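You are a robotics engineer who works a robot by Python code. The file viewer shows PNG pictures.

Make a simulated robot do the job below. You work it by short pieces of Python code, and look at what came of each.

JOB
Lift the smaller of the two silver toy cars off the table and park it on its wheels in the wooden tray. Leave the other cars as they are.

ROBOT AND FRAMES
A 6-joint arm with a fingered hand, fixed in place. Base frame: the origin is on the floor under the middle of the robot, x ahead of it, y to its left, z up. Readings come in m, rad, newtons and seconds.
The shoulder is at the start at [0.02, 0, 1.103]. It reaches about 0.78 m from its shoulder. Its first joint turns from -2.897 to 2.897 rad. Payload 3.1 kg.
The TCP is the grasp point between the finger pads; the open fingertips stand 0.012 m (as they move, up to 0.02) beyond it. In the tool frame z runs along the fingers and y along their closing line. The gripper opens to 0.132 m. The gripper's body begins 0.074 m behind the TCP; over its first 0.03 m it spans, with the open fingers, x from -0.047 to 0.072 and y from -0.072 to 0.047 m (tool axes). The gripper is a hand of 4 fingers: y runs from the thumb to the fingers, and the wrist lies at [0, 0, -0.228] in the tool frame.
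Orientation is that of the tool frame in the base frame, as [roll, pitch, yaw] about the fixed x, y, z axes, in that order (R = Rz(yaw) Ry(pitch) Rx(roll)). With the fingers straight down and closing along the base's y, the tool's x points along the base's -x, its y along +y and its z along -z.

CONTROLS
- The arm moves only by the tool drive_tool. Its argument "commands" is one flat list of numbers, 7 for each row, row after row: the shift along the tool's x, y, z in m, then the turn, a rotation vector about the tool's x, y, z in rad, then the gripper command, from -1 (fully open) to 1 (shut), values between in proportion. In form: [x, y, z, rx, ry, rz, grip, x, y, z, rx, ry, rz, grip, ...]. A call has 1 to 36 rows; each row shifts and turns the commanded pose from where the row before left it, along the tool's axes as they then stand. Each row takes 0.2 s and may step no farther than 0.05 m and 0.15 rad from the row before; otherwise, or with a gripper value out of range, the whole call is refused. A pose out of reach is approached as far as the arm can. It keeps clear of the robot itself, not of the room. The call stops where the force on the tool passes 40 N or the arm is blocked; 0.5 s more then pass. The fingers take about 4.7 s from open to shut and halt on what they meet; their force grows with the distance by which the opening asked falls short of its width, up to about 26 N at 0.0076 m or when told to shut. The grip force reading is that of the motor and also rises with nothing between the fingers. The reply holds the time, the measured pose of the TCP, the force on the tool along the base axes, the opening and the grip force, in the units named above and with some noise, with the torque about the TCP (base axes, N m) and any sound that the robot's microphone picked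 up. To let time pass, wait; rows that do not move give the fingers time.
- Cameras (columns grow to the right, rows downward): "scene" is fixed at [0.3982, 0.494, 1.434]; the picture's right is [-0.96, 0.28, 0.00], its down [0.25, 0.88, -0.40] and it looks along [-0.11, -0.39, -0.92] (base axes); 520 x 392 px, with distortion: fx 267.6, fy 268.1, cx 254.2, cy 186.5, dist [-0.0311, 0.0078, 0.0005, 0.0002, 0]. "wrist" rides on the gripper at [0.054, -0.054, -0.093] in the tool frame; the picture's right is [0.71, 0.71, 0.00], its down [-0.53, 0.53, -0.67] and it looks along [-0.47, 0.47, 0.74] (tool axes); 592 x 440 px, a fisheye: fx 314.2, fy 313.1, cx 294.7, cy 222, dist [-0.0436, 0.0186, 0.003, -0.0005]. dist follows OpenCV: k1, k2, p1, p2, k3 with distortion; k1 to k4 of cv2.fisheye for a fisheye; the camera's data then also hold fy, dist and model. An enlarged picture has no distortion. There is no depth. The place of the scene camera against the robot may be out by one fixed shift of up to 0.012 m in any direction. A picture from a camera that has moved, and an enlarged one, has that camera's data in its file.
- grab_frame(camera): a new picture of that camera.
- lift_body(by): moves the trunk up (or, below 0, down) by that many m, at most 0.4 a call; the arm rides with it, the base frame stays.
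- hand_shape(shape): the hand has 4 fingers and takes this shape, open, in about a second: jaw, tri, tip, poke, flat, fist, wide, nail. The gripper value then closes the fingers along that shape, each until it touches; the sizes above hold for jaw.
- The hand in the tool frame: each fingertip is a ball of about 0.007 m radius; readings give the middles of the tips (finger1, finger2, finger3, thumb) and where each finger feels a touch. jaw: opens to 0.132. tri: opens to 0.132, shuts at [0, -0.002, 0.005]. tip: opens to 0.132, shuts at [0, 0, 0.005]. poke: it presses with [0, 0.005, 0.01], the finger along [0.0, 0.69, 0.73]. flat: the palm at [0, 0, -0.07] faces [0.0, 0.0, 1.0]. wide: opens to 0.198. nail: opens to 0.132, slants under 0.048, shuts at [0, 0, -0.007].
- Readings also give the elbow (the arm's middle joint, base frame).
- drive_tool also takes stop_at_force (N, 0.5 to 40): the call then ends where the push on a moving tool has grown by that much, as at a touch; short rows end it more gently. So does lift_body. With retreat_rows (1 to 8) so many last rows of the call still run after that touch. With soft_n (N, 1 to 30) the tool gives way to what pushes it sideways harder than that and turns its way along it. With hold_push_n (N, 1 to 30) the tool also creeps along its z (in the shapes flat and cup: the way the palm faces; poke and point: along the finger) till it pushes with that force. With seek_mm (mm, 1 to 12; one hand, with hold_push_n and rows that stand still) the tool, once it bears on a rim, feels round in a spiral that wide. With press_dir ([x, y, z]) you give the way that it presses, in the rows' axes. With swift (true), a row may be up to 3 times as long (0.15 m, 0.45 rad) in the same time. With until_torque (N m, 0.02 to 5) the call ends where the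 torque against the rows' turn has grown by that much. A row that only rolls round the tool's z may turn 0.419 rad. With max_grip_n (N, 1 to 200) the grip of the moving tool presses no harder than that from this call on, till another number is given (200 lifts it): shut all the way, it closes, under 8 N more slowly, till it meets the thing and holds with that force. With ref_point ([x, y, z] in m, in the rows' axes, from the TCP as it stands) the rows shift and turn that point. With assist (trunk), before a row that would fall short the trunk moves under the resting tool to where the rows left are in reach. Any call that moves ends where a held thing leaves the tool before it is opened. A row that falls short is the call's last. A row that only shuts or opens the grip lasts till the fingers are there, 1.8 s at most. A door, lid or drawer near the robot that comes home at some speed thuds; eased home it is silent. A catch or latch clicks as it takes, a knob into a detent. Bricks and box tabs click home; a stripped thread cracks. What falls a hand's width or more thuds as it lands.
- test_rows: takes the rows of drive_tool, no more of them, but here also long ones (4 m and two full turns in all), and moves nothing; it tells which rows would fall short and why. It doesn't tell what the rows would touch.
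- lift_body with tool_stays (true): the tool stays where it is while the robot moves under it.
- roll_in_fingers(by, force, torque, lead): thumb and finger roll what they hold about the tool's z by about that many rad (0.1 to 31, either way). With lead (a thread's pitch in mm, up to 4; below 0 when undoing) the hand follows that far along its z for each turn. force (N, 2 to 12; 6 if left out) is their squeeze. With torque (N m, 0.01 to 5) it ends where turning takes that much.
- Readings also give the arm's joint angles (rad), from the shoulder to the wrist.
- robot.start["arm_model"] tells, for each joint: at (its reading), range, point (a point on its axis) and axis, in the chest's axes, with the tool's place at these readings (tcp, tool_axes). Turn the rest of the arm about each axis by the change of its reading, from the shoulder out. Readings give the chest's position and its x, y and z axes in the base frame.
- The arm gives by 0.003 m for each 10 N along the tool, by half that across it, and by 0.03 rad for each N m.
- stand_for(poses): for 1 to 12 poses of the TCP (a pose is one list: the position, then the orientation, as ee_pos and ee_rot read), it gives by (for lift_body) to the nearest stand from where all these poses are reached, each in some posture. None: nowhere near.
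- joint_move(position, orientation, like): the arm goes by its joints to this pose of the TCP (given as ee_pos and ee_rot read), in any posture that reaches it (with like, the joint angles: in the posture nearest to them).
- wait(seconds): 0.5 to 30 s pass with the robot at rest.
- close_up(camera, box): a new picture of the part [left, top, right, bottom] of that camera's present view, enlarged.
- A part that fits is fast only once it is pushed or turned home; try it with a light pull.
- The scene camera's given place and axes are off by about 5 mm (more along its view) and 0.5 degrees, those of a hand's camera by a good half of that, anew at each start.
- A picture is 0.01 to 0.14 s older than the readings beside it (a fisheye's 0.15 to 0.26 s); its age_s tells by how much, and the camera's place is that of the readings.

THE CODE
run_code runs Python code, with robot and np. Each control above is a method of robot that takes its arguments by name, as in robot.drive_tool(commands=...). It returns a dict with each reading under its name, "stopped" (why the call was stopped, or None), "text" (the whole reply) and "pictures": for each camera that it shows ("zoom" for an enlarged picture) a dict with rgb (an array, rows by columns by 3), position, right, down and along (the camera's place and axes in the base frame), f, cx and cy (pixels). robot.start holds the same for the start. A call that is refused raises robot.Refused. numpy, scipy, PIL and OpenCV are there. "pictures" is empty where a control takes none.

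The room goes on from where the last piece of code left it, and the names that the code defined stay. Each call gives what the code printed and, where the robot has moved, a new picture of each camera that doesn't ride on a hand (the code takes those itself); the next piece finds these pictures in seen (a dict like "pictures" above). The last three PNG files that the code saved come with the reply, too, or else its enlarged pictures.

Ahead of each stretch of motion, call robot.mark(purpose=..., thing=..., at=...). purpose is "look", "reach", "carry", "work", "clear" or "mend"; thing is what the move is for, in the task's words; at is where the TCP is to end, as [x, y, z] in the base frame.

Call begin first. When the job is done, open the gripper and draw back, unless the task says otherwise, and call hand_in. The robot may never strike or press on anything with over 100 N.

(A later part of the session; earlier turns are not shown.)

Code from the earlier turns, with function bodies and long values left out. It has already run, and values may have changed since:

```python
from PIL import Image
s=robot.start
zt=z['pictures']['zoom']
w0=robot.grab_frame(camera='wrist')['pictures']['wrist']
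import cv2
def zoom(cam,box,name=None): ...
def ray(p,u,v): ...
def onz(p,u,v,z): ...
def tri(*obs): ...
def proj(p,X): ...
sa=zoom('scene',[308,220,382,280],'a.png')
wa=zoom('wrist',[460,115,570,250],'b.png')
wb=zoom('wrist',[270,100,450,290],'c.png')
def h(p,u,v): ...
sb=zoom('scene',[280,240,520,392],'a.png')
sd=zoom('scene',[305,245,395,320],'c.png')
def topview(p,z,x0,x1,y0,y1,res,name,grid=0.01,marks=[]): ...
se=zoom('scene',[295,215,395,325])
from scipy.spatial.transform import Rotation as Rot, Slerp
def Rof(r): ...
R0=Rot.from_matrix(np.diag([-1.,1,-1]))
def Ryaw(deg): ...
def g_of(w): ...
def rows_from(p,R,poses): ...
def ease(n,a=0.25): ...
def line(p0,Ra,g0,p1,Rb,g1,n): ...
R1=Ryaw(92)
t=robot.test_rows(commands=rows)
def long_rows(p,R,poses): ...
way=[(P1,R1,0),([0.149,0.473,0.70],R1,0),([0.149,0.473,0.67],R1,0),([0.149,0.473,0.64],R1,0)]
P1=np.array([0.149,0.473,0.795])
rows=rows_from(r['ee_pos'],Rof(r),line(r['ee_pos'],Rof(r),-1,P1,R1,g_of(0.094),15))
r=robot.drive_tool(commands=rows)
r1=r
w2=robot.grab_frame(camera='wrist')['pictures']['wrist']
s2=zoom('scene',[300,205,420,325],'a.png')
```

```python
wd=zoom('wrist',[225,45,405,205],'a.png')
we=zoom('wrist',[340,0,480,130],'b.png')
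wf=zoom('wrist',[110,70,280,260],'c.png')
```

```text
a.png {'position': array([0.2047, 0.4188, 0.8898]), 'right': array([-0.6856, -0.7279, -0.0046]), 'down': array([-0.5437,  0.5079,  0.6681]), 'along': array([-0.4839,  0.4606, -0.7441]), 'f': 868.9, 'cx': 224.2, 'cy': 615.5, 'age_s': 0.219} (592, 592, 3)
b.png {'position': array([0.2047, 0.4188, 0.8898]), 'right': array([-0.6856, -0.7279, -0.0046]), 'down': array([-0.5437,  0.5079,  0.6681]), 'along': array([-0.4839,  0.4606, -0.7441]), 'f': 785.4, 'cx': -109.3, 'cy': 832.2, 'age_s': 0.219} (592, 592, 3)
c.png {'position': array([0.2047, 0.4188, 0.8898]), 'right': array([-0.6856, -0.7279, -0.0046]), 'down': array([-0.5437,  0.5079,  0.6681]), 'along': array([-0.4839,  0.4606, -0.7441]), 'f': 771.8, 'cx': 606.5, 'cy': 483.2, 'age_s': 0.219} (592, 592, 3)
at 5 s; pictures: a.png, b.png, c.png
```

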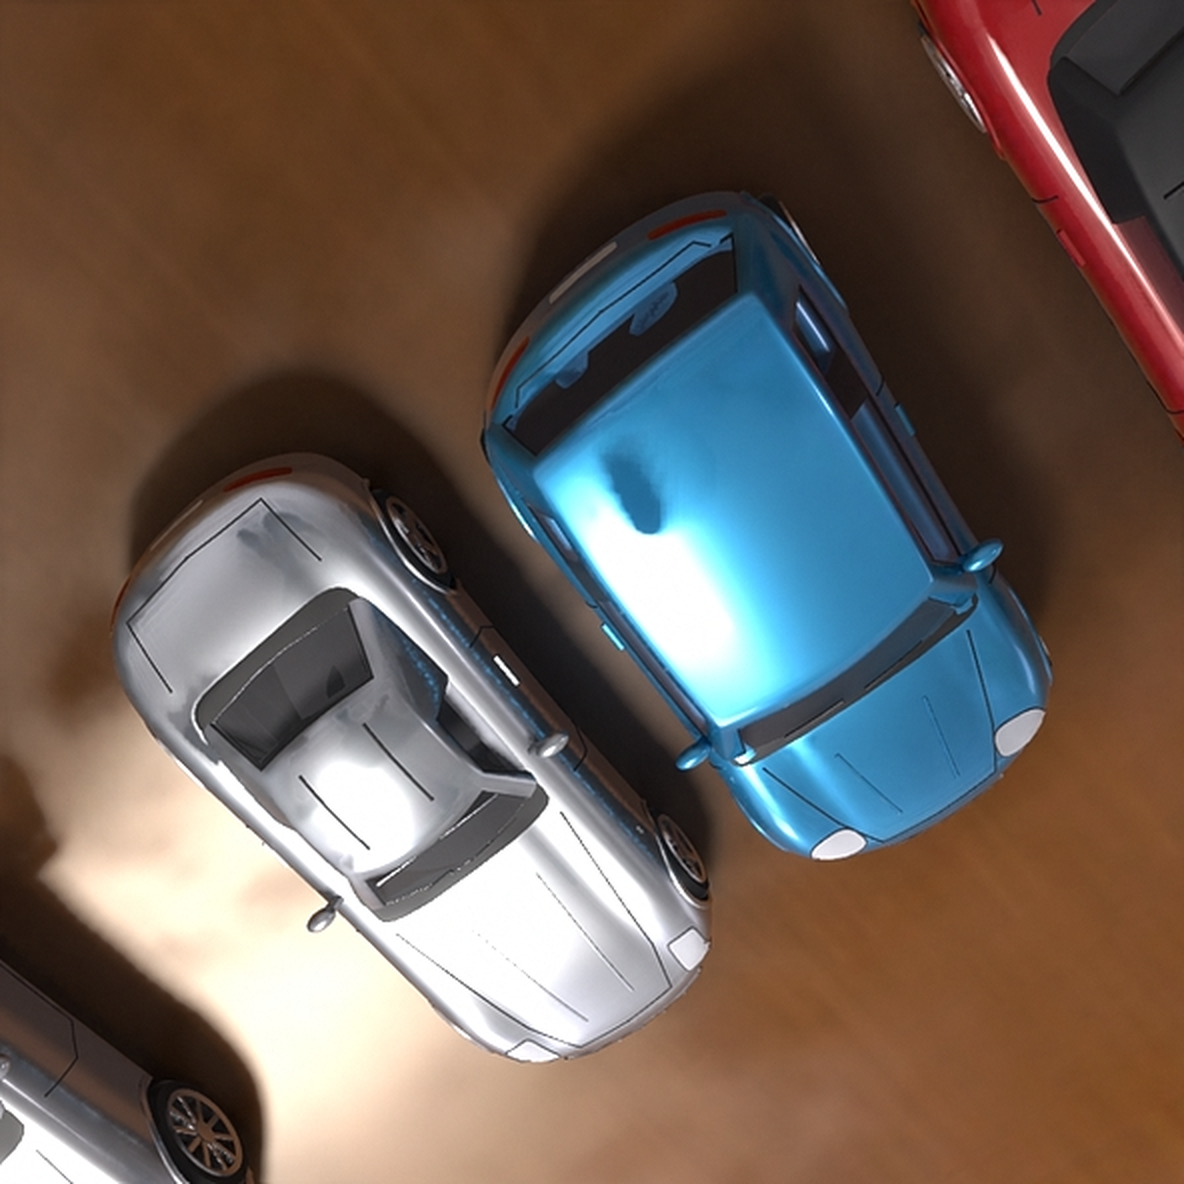

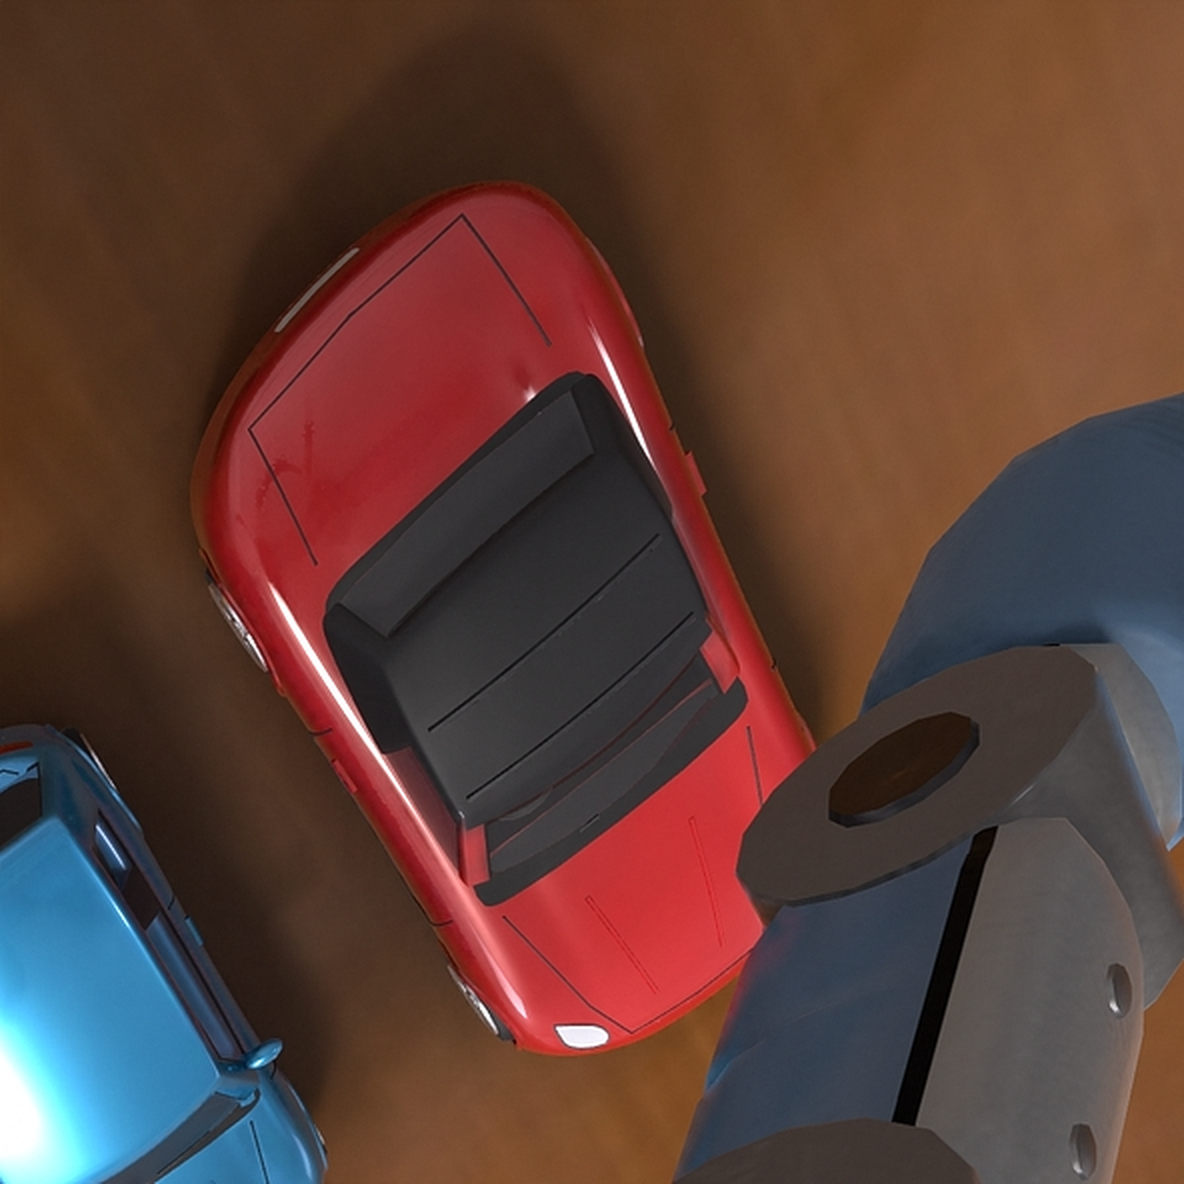

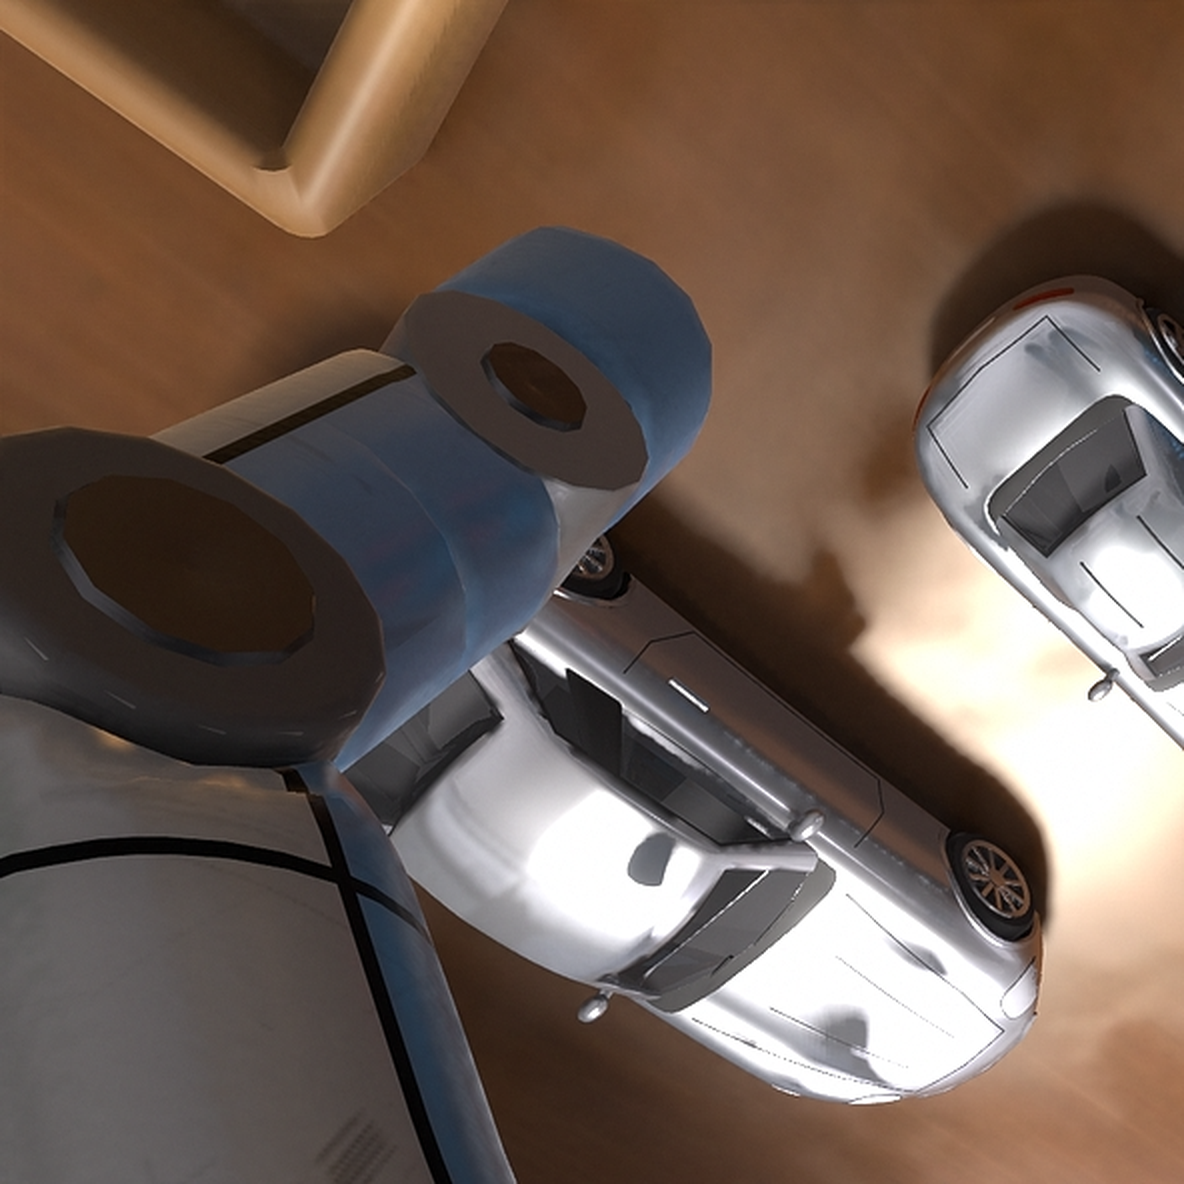

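```python
from scipy.optimize import least_squares
def tipsW(r): return np.array(r['ee_pos'])+Rof(r).apply(np.array(r['fingertips']))
print('tips in w2',proj(w2,tipsW(r1))*2+.5); print('tips in s2',proj(s2,tipsW(r1))*2+.5)
S=lambda p,u,v:('s',)+h(p,u,v)
A=lambda p,u,v:('a',)+h(p,u,v)
B=lambda p,u,v:('b',)+h(p,u,v)
pts={
'sil mirror+':[S(sa,534,675),A(wa,500,738),B(wd,321,918)],
'sil mirror-':[S(sa,478,519),A(wa,472,664),B(wd,551,744)],
'blue hl-':[S(sa,548,318),A(wa,575,492),B(wd,1019,731)],
'blue hl+':[S(sa,581,416),A(wa,588,553),B(wd,837,845)],
'blue mirror+':[S(sa,506,458),B(wd,692,757)],
'blue mirror-':[S(sa,455,308),B(wd,987,553)],
'red hl+':[S(sa,502,175),A(wa,555,390),B(we,582,1036)],
'big mirror-':[S(sd,491,437),A(wa,497,858),B(wf,807,824)],
'big mirror+':[S(sd,568,638),A(wa,539,948),B(wf,593,1008)],
'big fwheel':[A(wa,576,768),B(wf,995,878)],
'big hl-':[S(sd,647,426),B(wf,1019,988)],
'sil boot-':[S(sa,322,593),B(wd,264,499)],
'sil boot+':[S(sa,353,683),B(wd,129,623)],
'sil bonnet-':[S(sa,641,530),B(wd,670,986)],
'sil hl-':[S(sa,620,510),B(wd,687,949)],
'sil fwheel':[A(wa,555,591),B(wd,683,850)],
'red boot-':[S(sa,183,168),B(we,463,215)],
'red boot+':[S(sa,214,249),B(we,249,429)],
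'red roof-':[S(sa,305,120),B(we,658,535)],
'red roof+':[S(sa,335,205),B(we,429,730)],
'sil roof1':[S(sa,434,589),B(wd,364,724)],
'sil roof2':[S(sa,482,579),B(wd,432,799)],
'tray a':[('s',zt,228,44),A(wb,806,222)],
'tray b':[('s',zt,59,98),A(wb,168,778)],
'tray c':[S(sd,168,428),B(wf,300,200)],
'shelf':[S(sb,603,523),A(wa,1140,840),B(w2,470,654)],
}
known=[(tipsW(r1)[3],B(w2,362,220)),(tipsW(r1)[1],B(w2,738,520)),(tipsW(r1)[0],B(w2,985,125)),
       (tipsW(r1)[0],S(s2,339,122)),(tipsW(r1)[2],S(s2,573,626)),(tipsW(r1)[3],S(s2,296,407))]
toolR={'a':Rof(s),'b':Rof(r1)}
def mk(ob): return (ob[0],)+ray(*ob[1:])
def fit(pts,known,toolR):
    P={k:[mk(o) for o in v] for k,v in pts.items()};Kn=[(X,mk(o)) for X,o in known]
    views=list(toolR);nv=len(views);n0=12+6*nv
    def cor(x,c,o,d):
        if c=='s': return o+x[0:3],Rot.from_rotvec(x[3:6]).apply(d)
        i=12+6*views.index(c);T=toolR[c]
        return o+T.apply(x[6:9])+x[i:i+3],Rot.from_rotvec(T.apply(x[9:12])+x[i+3:i+6]).apply(d)
    sig=np.array([.007]*3+[.006]*3+[.002]*3+[.004]*3+([.0005]*3+[.002]*3)*nv)
    def f(x):
        out=[x[:n0]/sig]
        for j,(k,v) in enumerate(P.items()):
            X=x[n0+3*j:n0+3*j+3]
            for c,o,d in v:
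                o,d=cor(x,c,o,d);out.append(np.cross(X-o,d)/(0.001 if k[:4] in('tray','shel') else 0.0003))
        for X,(c,o,d) in Kn:
            o,d=cor(x,c,o,d);out.append(np.cross(X-o,d)/0.0013)
        return np.concatenate(out)
    x0=np.concatenate([np.zeros(n0)]+[tri(*[o[1:] for o in v])[0] for v in pts.values()])
    res=least_squares(f,x0,x_scale=.001)
    cov=np.linalg.inv(res.jac.T@res.jac);sd_=np.sqrt(np.diag(cov))
    print('cost',res.cost,'\n',res.x[:n0].reshape(-1,6))
    out={}
    for j,k in enumerate(P):
        out[k]=res.x[n0+3*j:n0+3*j+3];print(k,out[k],sd_[n0+3*j:n0+3*j+3])
    return res.x[:n0],out
cal,PT=fit(pts,known,toolR)
```

```text
tips in w2 [[984.9553 126.7929]
 [742.466  523.1492]
 [350.8892 619.7063]
 [367.4473 228.1473]]
tips in s2 [[371.6156 129.3364]
 [603.2926 318.9503]
 [608.0627 627.4569]
 [335.3674 410.3663]]
cost 15.44085262024099 
 [[-0.0081  0.0061  0.0012 -0.0007  0.0047  0.0018]
 [ 0.001   0.0007 -0.0001  0.0002  0.     -0.0019]
 [-0.0002  0.0001 -0.0001  0.0001  0.0006 -0.0002]
 [ 0.0001  0.0001  0.0001  0.0006 -0.0001  0.0007]]
sil mirror+ [0.144  0.4935 0.7356] [0.0007 0.0007 0.0014]
sil mirror- [0.1426 0.4634 0.7357] [0.0007 0.0006 0.0013]
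blue hl- [0.112  0.4304 0.7333] [0.0007 0.0006 0.0013]
blue hl+ [0.1139 0.4502 0.7337] [0.0007 0.0006 0.0013]
blue mirror+ [0.133  0.4541 0.7372] [0.0009 0.0006 0.0019]
blue mirror- [0.1302 0.4235 0.736 ] [0.0013 0.0006 0.0029]
red hl+ [0.1085 0.4003 0.7322] [0.0006 0.0005 0.0012]
big mirror- [0.1578 0.5279 0.7434] [0.0007 0.0008 0.0014]
big mirror+ [0.1588 0.5727 0.7438] [0.0008 0.0009 0.0014]
big fwheel [0.1306 0.528  0.7288] [0.0008 0.0011 0.0016]
big hl- [0.1179 0.5362 0.7345] [0.0009 0.0008 0.0015]
sil boot- [0.1761 0.4679 0.7315] [0.0007 0.0006 0.0017]
sil boot+ [0.177  0.4853 0.7318] [0.0007 0.0007 0.0016]
sil bonnet- [0.1104 0.4739 0.7309] [0.0009 0.0006 0.0017]
sil hl- [0.1133 0.4693 0.7318] [0.0009 0.0006 0.0018]
sil fwheel [0.1204 0.4637 0.7274] [0.0007 0.0007 0.0014]
red boot- [0.173  0.3817 0.7372] [0.0012 0.001  0.004 ]
red boot+ [0.1726 0.399  0.7352] [0.0013 0.0008 0.0046]
red roof- [0.1457 0.3796 0.7388] [0.0021 0.0013 0.0057]
red roof+ [0.1589 0.4032 0.7736] [0.0044 0.0017 0.012 ]
sil roof1 [0.1574 0.4735 0.7397] [0.0007 0.0006 0.0017]
sil roof2 [0.1475 0.4743 0.7393] [0.0008 0.0006 0.0017]
tray a [0.2466 0.2551 0.7412] [0.001  0.0011 0.0021]
tray b [0.4371 0.2665 0.7488] [0.0013 0.0013 0.0021]
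tray c [0.2305 0.5051 0.7433] [0.001  0.0011 0.0025]
shelf [0.0249 0.6768 0.7231] [0.0016 0.0018 0.002 ]
at 5 s; pictures: none, as the robot has not moved
```

```python
pts.pop('red roof+')
cal,PT=fit(pts,known,toolR)
def corr(p,T=None,view=None):
    q=dict(p)
    if T is None: dp=cal[0:3];dr=cal[3:6]
    else:
        dp=T.apply(cal[6:9]);dr=T.apply(cal[9:12])
        if view is not None: i=12+6*view;dp=dp+cal[i:i+3];dr=dr+cal[i+3:i+6]
    q['position']=np.array(p['position'])+dp
    for k in('right','down','along'): q[k]=Rot.from_rotvec(dr).apply(np.array(p[k]))
    return q
def ony(p,u,v,y):
    o,d=ray(p,u,v); return o+d*(y-o[1])/d[1]
wac=corr(wa,Rof(s),0);wfc=corr(wf,Rof(r1),1)
for uv in [(537,780),(616,758),(572,747),(580,792)]: print(ony(*h(wac,*uv),0.528))
topview(corr(wd,Rof(r1),1),0.728,0.09,0.21,0.44,0.51,0.0001,'a.png',grid=0.005)
topview(corr(se),0.729,0.06,0.26,0.35,0.60,0.00025,'b.png')
def sideview(p,y,x0,x1,z0,z1,res):
    xs=np.arange(x0,x1,res);zs=np.arange(z1,z0,-res);X,Z=np.meshgrid(xs,zs)
    uv=proj(p,np.stack([X.ravel(),np.full(X.size,y),Z.ravel()],1)).reshape(X.shape+(2,)).astype(np.float32)
    im=cv2.remap(np.ascontiguousarray(p['rgb']),uv[...,0],uv[...,1],cv2.INTER_CUBIC)
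    im=(255*(im/255.)**.55).astype(np.uint8)
    for z in np.arange(0.715,z1,0.005):
        rr=int(round((z1-z)/res));cv2.line(im,(0,rr),(im.shape[1],rr),(0,255,0),1);cv2.putText(im,'%d'%round(z*1000),(0,rr-2),0,.38,(255,255,0),1)
    return im
yw=PT['big fwheel'][1]
Image.fromarray(np.vstack([sideview(wac,yw,0.10,0.22,0.71,0.75,0.00012),sideview(wfc,yw,0.10,0.22,0.71,0.75,0.00012)])).save('c.png')
```

```text
cost 13.584273191857932 
 [[-0.0091  0.0043  0.0023  0.0017  0.0029  0.0008]
 [ 0.0007  0.0005  0.0001 -0.0003  0.0004 -0.0023]
 [-0.0002  0.0001 -0.0001 -0.0001  0.0006 -0.0003]
 [ 0.0001  0.0001  0.0001  0.0005  0.0002  0.0009]]
sil mirror+ [0.144  0.4936 0.7355] [0.0007 0.0007 0.0014]
sil mirror- [0.1426 0.4635 0.7356] [0.0007 0.0006 0.0013]
blue hl- [0.112  0.4304 0.7332] [0.0007 0.0006 0.0013]
blue hl+ [0.1139 0.4503 0.7335] [0.0007 0.0006 0.0013]
blue mirror+ [0.133  0.4541 0.7373] [0.0009 0.0006 0.0019]
blue mirror- [0.1303 0.4236 0.7361] [0.0013 0.0006 0.0029]
red hl+ [0.1085 0.4003 0.732 ] [0.0006 0.0005 0.0012]
big mirror- [0.1578 0.528  0.7432] [0.0007 0.0008 0.0014]
big mirror+ [0.1587 0.5729 0.7436] [0.0008 0.0009 0.0014]
big fwheel [0.1306 0.5281 0.7287] [0.0008 0.0011 0.0016]
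big hl- [0.1178 0.5364 0.7342] [0.0009 0.0008 0.0015]
sil boot- [0.1762 0.468  0.7316] [0.0007 0.0006 0.0017]
sil boot+ [0.1771 0.4854 0.7319] [0.0007 0.0007 0.0016]
sil bonnet- [0.1104 0.474  0.7308] [0.0009 0.0006 0.0017]
sil hl- [0.1133 0.4694 0.7317] [0.0009 0.0006 0.0018]
sil fwheel [0.1203 0.4638 0.7272] [0.0007 0.0007 0.0014]
red boot- [0.173  0.3817 0.7369] [0.0012 0.001  0.004 ]
red boot+ [0.1728 0.3991 0.7359] [0.0013 0.0008 0.0047]
red roof- [0.1452 0.3793 0.7372] [0.0021 0.0013 0.0055]
sil roof1 [0.1575 0.4736 0.7398] [0.0008 0.0006 0.0017]
sil roof2 [0.1476 0.4744 0.7394] [0.0008 0.0006 0.0017]
tray a [0.2466 0.255  0.7413] [0.001  0.0011 0.0021]
tray b [0.4371 0.2662 0.749 ] [0.0013 0.0013 0.0021]
tray c [0.2305 0.5051 0.7433] [0.001  0.0012 0.0025]
shelf [0.0247 0.6772 0.7227] [0.0016 0.0019 0.002 ]
[0.1385 0.528  0.7267]
[0.1232 0.528  0.7313]
[0.1276 0.528  0.7222]
[0.1341 0.528  0.7359]
at 5 s; pictures: a.png, b.png, c.png
```

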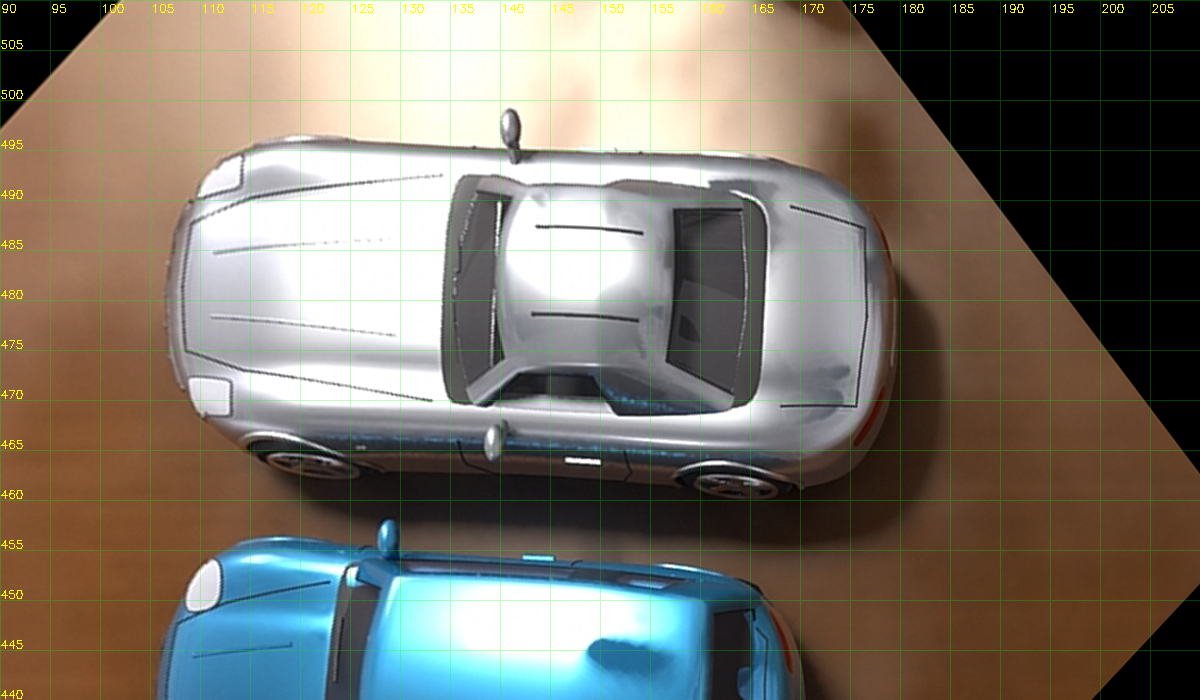

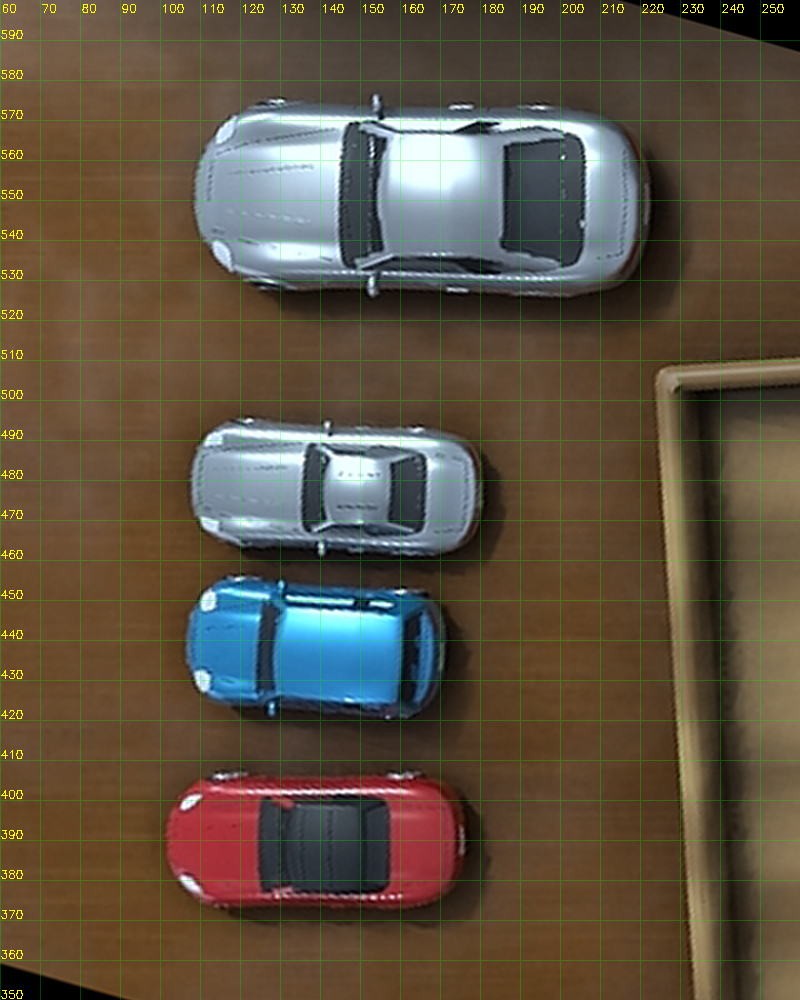

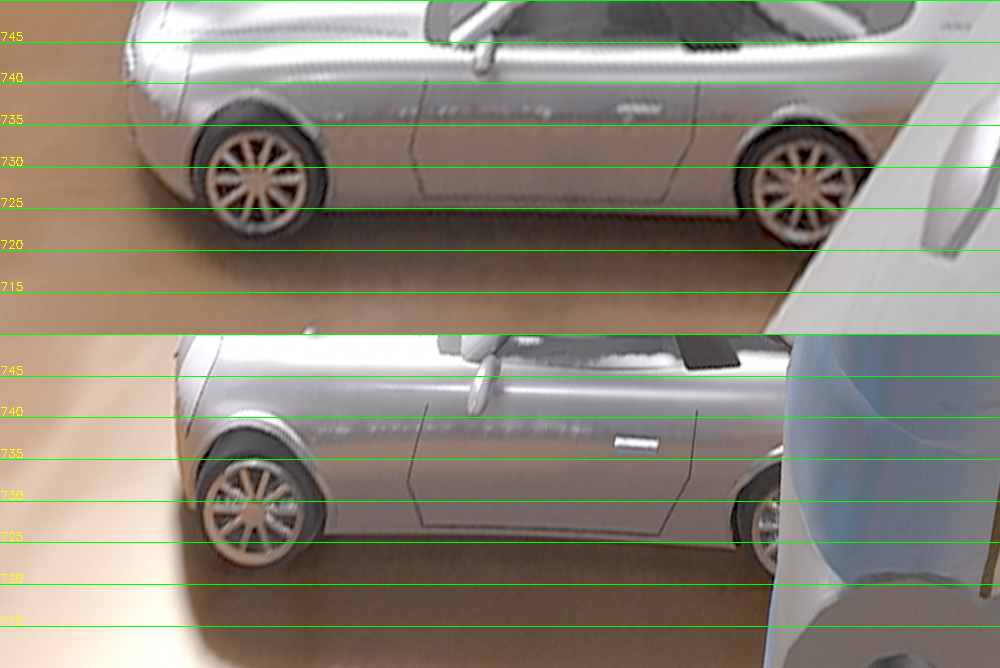

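```python
print('table edge',[onz(*h(corr(sb),*uv),0.721) for uv in[(418,0),(545,260),(672,520)]])
YAW=87.3
TH=np.array([0,-0.054,0.0053])
def Rp(phi,yaw=None): return Ryaw(YAW if yaw is None else yaw)*Rot.from_euler('x',-phi,degrees=True)
def pose_thumb(pt,phi): R=Rp(phi); return np.array(pt)-R.apply(TH),R
P2,R2=pose_thumb([0.1945,0.4758,0.7345],20)
print(P2,'\n',P2+R2.apply(np.array(r['fingertips'])),'\nwrist',P2+R2.apply([0,0,-0.228]),'cam',P2+R2.apply([0.054,-0.054,-0.093]))
G=g_of(0.094)
poses=line(r['ee_pos'],Rof(r),G,P2,R2,G,7)
tp=P2+R2.apply(np.array(r['fingertips']))
assert tp[3,2]<tp[0,2]-0.02
rows=rows_from(r['ee_pos'],Rof(r),poses)
t=robot.test_rows(commands=rows)['text'];print(t)
assert 'every row is in reach' in t
robot.mark(purpose='reach',thing='smaller silver toy car',at=list(map(float,P2)))
r=robot.drive_tool(commands=rows);print(r['text']);r2=r
print(tipsW(r))
w3=robot.grab_frame(camera='wrist')['pictures']['wrist']
Image.fromarray(w3['rgb']).resize((1184,880),Image.LANCZOS).save('w2.png')
s3=zoom('scene',[300,215,390,320],'a.png')
w3z=zoom('wrist',[140,70,390,280],'b.png')
```

```text
table edge [array([-0.0158,  0.3702,  0.721 ]), array([-0.0146,  0.5424,  0.721 ]), array([-0.0136,  0.6866,  0.721 ])]
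[0.1456 0.4781 0.7579] 
 [[0.1435 0.3884 0.7612]
 [0.0939 0.4807 0.7712]
 [0.1528 0.5702 0.7648]
 [0.1945 0.4754 0.7342]] 
wrist [0.2235 0.4744 0.9722] cam [0.2255 0.4203 0.8269]
every row is in reach
fingertips at the last pose, as now bent (base frame): [[0.143, 0.389, 0.761], [0.094, 0.481, 0.771], [0.152, 0.572, 0.764], [0.194, 0.477, 0.733]]
t: 6.7
ee_pos: [0.1456, 0.4789, 0.7564]
ee_rot: [2.784, -0.004, -1.613]
ft_force: [-0.4, -0.4, -0.8]
wrist_torque: [-0.01, 0.01, 0.02]
width: 0.0939
grasp_force: 0.2
shape: tip
fingertips: [[0.0897, -0.0009, -0.0038], [-0.0002, 0.0532, 0.0053], [-0.0923, -0.0003, -0.0074], [0.0004, -0.0541, 0.0056]]
joint angles: [-1.162, 1.45, 0.0, 0.742, 0.37, 1.114, -2.129]
elbow: [0.1308, 0.2522, 1.1018]
joints allow a turn about the tool's z of: [5.061, -0.873]
trunk travel left (down, up): [-0.228, 0.158]
chest position: [0.0012, 0.0022, 1.1026]
chest axes: [[1.0, 0.0, -0.0008], [0.0, 1.0, -0.0022], [0.0008, 0.0022, 1.0]]
[[0.144  0.3892 0.76  ]
 [0.094  0.4813 0.7701]
 [0.1524 0.571  0.7629]
 [0.1943 0.4763 0.7322]]
a.png {'position': array([0.3982, 0.494 , 1.434 ]), 'right': array([-0.9611,  0.2764,  0.    ]), 'down': array([ 0.2531,  0.8802, -0.4015]), 'along': array([-0.111 , -0.3859, -0.9158]), 'f': 983.7, 'cx': -77.3, 'cy': -104.7, 'age_s': 0.046} (392, 520, 3)
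b.png {'position': array([0.2254, 0.4221, 0.8261]), 'right': array([-0.6912, -0.6783,  0.2494]), 'down': array([-0.2398,  0.5407,  0.8063]), 'along': array([-0.6818,  0.4974, -0.5364]), 'f': 623.0, 'cx': 375.9, 'cy': 416.6, 'age_s': 0.231} (592, 592, 3)
at 7 s; pictures: scene, w2.png, a.png, b.png
```

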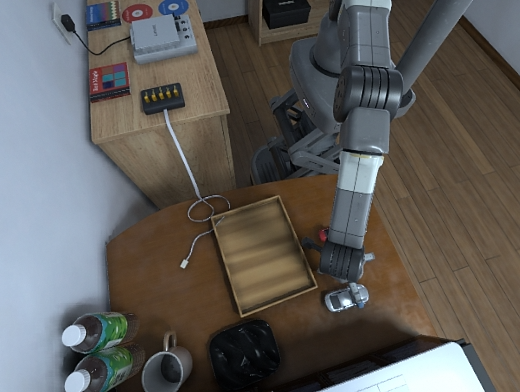

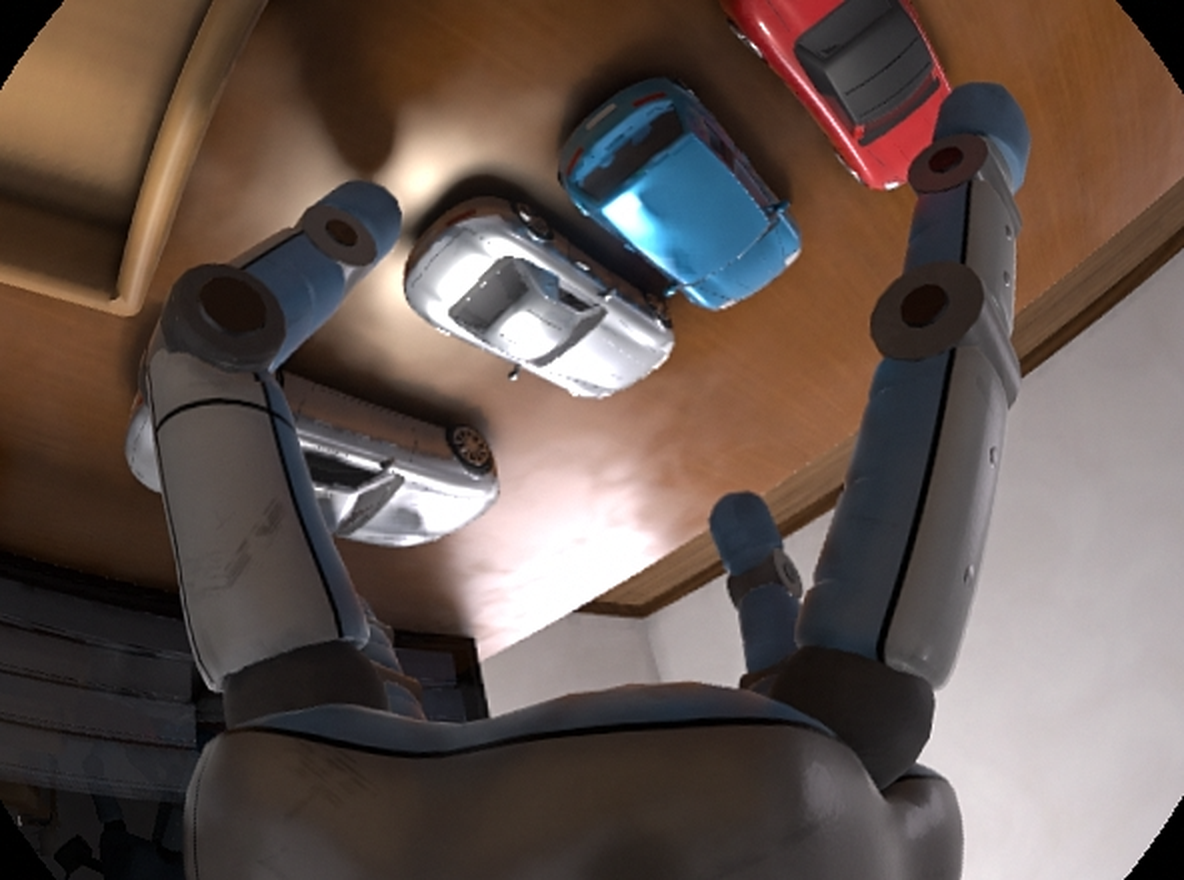

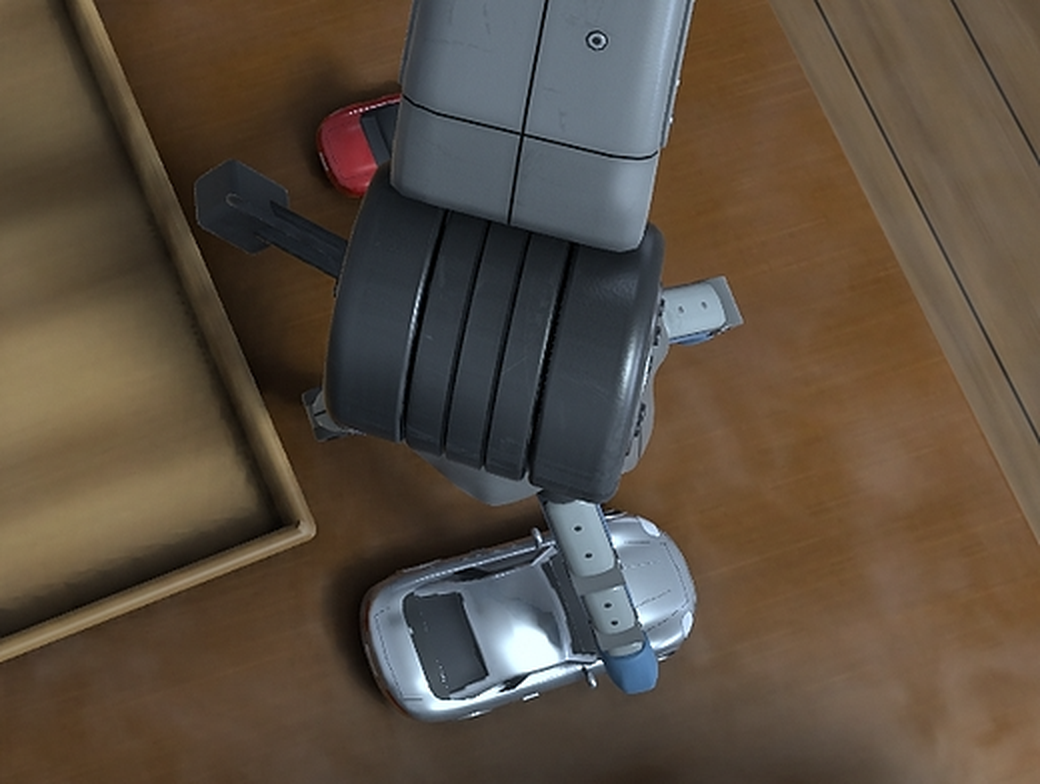

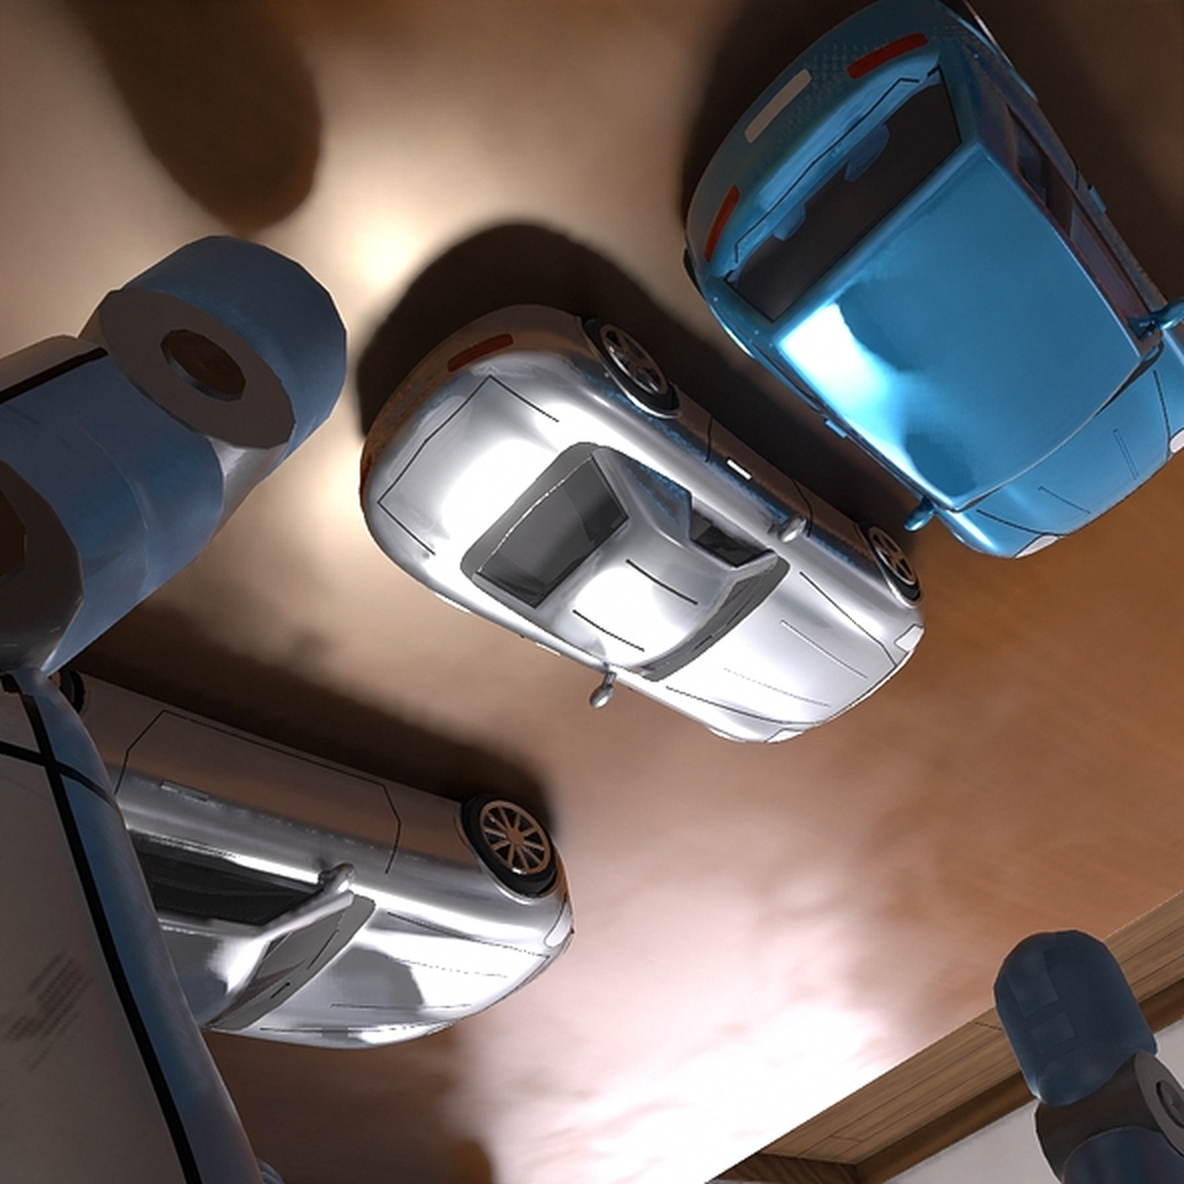

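```python
C=lambda p,u,v:('c',)+h(p,u,v)
for k,uv in {'sil mirror+':(601,695),'sil mirror-':(791,527),'blue mirror+':(918,518),'big mirror-':(340,878),'big fwheel':(513,838),
  'sil boot-':(490,376),'sil boot+':(380,503),'sil roof1':(626,560),'sil roof2':(697,604),'sil fwheel':(892,558),'sil hl-':(908,638)}.items():
    pts[k].append(C(w3z,*uv))
pts['sil rwheel']=[B(wd,414,535),C(w3z,633,359)]
pts['sil taillight']=[B(wd,258,478),C(w3z,480,351)]
pts['blue plate']=[B(wd,584,272),C(w3z,778,106)]
toolR['c']=Rof(r2)
cal,PT=fit(pts,known,toolR)
CT=np.array([[.7071,.7071,0],[-.5260,.5260,-.6683],[-.4726,.4726,.7439]]).T
def tool_from_cam(p):
    M=np.stack([p['right'],p['down'],p['along']],1)
    R=Rot.from_matrix(M@np.linalg.inv(CT));return np.array(p['position'])-R.apply([.054,-.054,-.093]),R
for p,rr in((w0,s),(w2,r1),(w3,r2)):
    P,R=tool_from_cam(p);print(P,R.as_euler('xyz'),rr['ee_pos'],rr['ee_rot'],'thumb',P+R.apply(rr['fingertips'][3]))
print(robot.grab_frame(camera='wrist').keys())
```

```text
cost 26.33089478399309 
 [[-0.0089  0.004   0.0032  0.0028  0.0031  0.0006]
 [ 0.0012  0.001  -0.0004  0.0009  0.     -0.0028]
 [-0.0001 -0.     -0.0002 -0.0008  0.0003 -0.0003]
 [-0.0001  0.0008 -0.0008  0.0004 -0.      0.0003]
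 [ 0.0003 -0.0008  0.001   0.0002  0.0006  0.0007]]
sil mirror+ [0.1433 0.4941 0.7344] [0.0007 0.0006 0.0012]
sil mirror- [0.142  0.4639 0.7345] [0.0006 0.0006 0.0012]
blue hl- [0.1113 0.4307 0.7322] [0.0006 0.0005 0.0012]
blue hl+ [0.1132 0.4507 0.7325] [0.0007 0.0006 0.0012]
blue mirror+ [0.1325 0.4546 0.7364] [0.0007 0.0006 0.0013]
blue mirror- [0.1296 0.4239 0.7349] [0.0013 0.0006 0.0028]
red hl+ [0.1079 0.4006 0.7311] [0.0006 0.0005 0.0012]
big mirror- [0.1571 0.5286 0.7419] [0.0007 0.0007 0.0012]
big mirror+ [0.1581 0.5736 0.7425] [0.0008 0.0009 0.0013]
big fwheel [0.1299 0.5285 0.7277] [0.0008 0.0009 0.0013]
big hl- [0.1171 0.537  0.7333] [0.0008 0.0008 0.0014]
sil boot- [0.1758 0.4683 0.731 ] [0.0007 0.0006 0.0014]
sil boot+ [0.1764 0.4858 0.7307] [0.0007 0.0007 0.0013]
sil bonnet- [0.1096 0.4745 0.7297] [0.0009 0.0006 0.0016]
sil hl- [0.1127 0.4699 0.731 ] [0.0008 0.0006 0.0013]
sil fwheel [0.1196 0.4645 0.7257] [0.0007 0.0006 0.0012]
red boot- [0.1726 0.382  0.7363] [0.0011 0.0009 0.0039]
red boot+ [0.1723 0.3993 0.7348] [0.0013 0.0008 0.0046]
red roof- [0.1449 0.3797 0.737 ] [0.002  0.0013 0.0054]
sil roof1 [0.1569 0.4741 0.7385] [0.0007 0.0006 0.0013]
sil roof2 [0.1471 0.4747 0.7387] [0.0007 0.0006 0.0013]
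tray a [0.2464 0.255  0.7407] [0.001  0.0011 0.002 ]
tray b [0.4371 0.2663 0.7487] [0.0013 0.0013 0.0021]
tray c [0.2302 0.5056 0.7425] [0.001  0.0011 0.0024]
shelf [0.0235 0.6785 0.7212] [0.0015 0.0018 0.0019]
sil rwheel [0.1627 0.4623 0.7251] [0.0008 0.0007 0.0018]
sil taillight [0.1767 0.468  0.7287] [0.0008 0.0008 0.0018]
blue plate [0.1694 0.4365 0.728 ] [0.0008 0.0006 0.0018]
[0.2903 0.1172 0.9732] [ 3.1415 -0.0003  3.1406] [0.2893, 0.1169, 0.9728] [-3.139, 0.0, -3.141] thumb [0.2903 0.0443 0.9678]
[0.1494 0.4715 0.7968] [-3.1381  0.0031 -1.5409] [0.1497, 0.4716, 0.7972] [-3.136, 0.003, -1.539] thumb [0.2035 0.4727 0.7914]
[0.1447 0.479  0.7573] [ 2.7873 -0.0057 -1.6112] [0.1456, 0.4789, 0.7564] [2.784, -0.004, -1.613] thumb [0.1935 0.4765 0.7333]
dict_keys(['stopped', 'text', 'taken', 'pictures'])
at 7 s; pictures: none, as the robot has not moved
```

```python
def est(rr,p):
    P,R=tool_from_cam(p)
    return 0.6*P+0.4*np.array(rr['ee_pos']),Slerp([0,1],Rot.concatenate([R,Rof(rr)]))(0.4)
Pc,Rc=est(r2,w3)
ZT=0.7292
def axis_y(x): return 0.4765+(0.1885-x)*np.tan(np.radians(2.7))
poses=[]
P,R=pose_thumb([0.1918,axis_y(0.1918),0.7305],20.2);poses.append((P,R,G))
P,R=pose_thumb([0.1885,axis_y(0.1885),ZT],20);poses.append((P,R,G))
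for u in np.r_[np.linspace(0.1,0.9,9),0.97,1.0]:
    x=0.1885+(0.148-0.1885)*u
    P,R=pose_thumb([x,axis_y(x),ZT],20*(1-u**1.4));poses.append((P,R,G))
for P,R,g in poses: print(P,(P+R.apply(np.array(r['fingertips'])))[[0,1]].ravel())
rows=rows_from(Pc,Rc,poses)
t=robot.test_rows(commands=rows)['text'];print(t)
assert 'every row is in reach' in t
robot.mark(purpose='work',thing='smaller silver toy car',at=list(map(float,poses[-1][0])))
r=robot.drive_tool(commands=rows,stop_at_force=5);print(r['text'],r['stopped']);r3=r
print(tipsW(r))
w4=robot.grab_frame(camera='wrist')['pictures']['wrist']
Image.fromarray(w4['rgb']).resize((1184,880),Image.LANCZOS).save('w2.png')
s4=zoom('scene',[300,205,420,325],'a.png')
w4z=zoom('wrist',[140,70,400,300],'b.png')
```

```text
[0.143  0.4786 0.7541] [0.1409 0.3889 0.7574 0.0913 0.4813 0.7675]
[0.1396 0.4788 0.7526] [0.1375 0.3891 0.7559 0.0879 0.4814 0.7659]
[0.1353 0.479  0.752 ] [0.1331 0.3893 0.7553 0.0833 0.4817 0.7645]
[0.1307 0.4792 0.7508] [0.1285 0.3895 0.7542 0.0785 0.4819 0.7621]
[0.1261 0.4794 0.7494] [0.1238 0.3898 0.7528 0.0736 0.4821 0.7593]
[0.1214 0.4797 0.7478] [0.119  0.39   0.7513 0.0686 0.4824 0.756 ]
[0.1167 0.4799 0.746 ] [0.1142 0.3902 0.7495 0.0637 0.4826 0.7523]
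[0.1121 0.4801 0.744 ] [0.1094 0.3904 0.7476 0.0588 0.4828 0.7482]
[0.1074 0.4803 0.7418] [0.1046 0.3907 0.7455 0.0541 0.483  0.7439]
[0.1029 0.4805 0.7395] [0.0999 0.3909 0.7432 0.0495 0.4833 0.7392]
[0.0984 0.4807 0.7371] [0.0953 0.3911 0.7408 0.0451 0.4835 0.7343]
[0.0954 0.4809 0.7353] [0.0921 0.3912 0.7391 0.0422 0.4836 0.7308]
[0.0941 0.481  0.7345] [0.0907 0.3913 0.7383 0.0409 0.4837 0.7292]
every row is in reach
fingertips at the last pose, as now bent (base frame): [[0.09, 0.391, 0.738], [0.042, 0.484, 0.729], [0.099, 0.574, 0.742], [0.148, 0.478, 0.729]]
t: 9.7
ee_pos: [0.094, 0.4817, 0.7358]
ee_rot: [-3.139, 0.004, -1.62]
ft_force: [0.3, -0.1, 0.8]
wrist_torque: [0.0, -0.01, -0.02]
width: 0.0939
grasp_force: 0.1
shape: tip
fingertips: [[0.0897, -0.0009, -0.0038], [-0.0002, 0.0532, 0.0053], [-0.0923, -0.0003, -0.0074], [0.0004, -0.0541, 0.0056]]
joint angles: [-1.419, 1.323, 0.0, 1.065, -0.002, 0.747, -1.674]
elbow: [0.0604, 0.2728, 1.1381]
joints allow a turn about the tool's z of: [4.538, -1.222]
trunk travel left (down, up): [-0.228, 0.158]
chest position: [0.0006, 0.0022, 1.1026]
chest axes: [[1.0, 0.0, -0.0003], [0.0, 1.0, -0.0022], [0.0003, 0.0022, 1.0]] None
[[0.0905 0.3921 0.7392]
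 [0.0409 0.4845 0.7304]
 [0.0988 0.5738 0.7436]
 [0.148  0.4787 0.7303]]
a.png {'position': array([0.3982, 0.494 , 1.434 ]), 'right': array([-0.9611,  0.2764,  0.    ]), 'down': array([ 0.2531,  0.8802, -0.4015]), 'along': array([-0.111 , -0.3859, -0.9158]), 'f': 858.8, 'cx': -84.2, 'cy': -59.3, 'age_s': 0.017} (392, 520, 3)
b.png {'position': array([0.1437, 0.425 , 0.8285]), 'right': array([-0.7405, -0.6721, -0.0041]), 'down': array([-0.5007,  0.5476,  0.6704]), 'along': array([-0.4483,  0.4985, -0.742 ]), 'f': 597.7, 'cx': 360.6, 'cy': 389.4, 'age_s': 0.235} (592, 592, 3)
at 10 s; pictures: scene, w2.png, a.png, b.png
```

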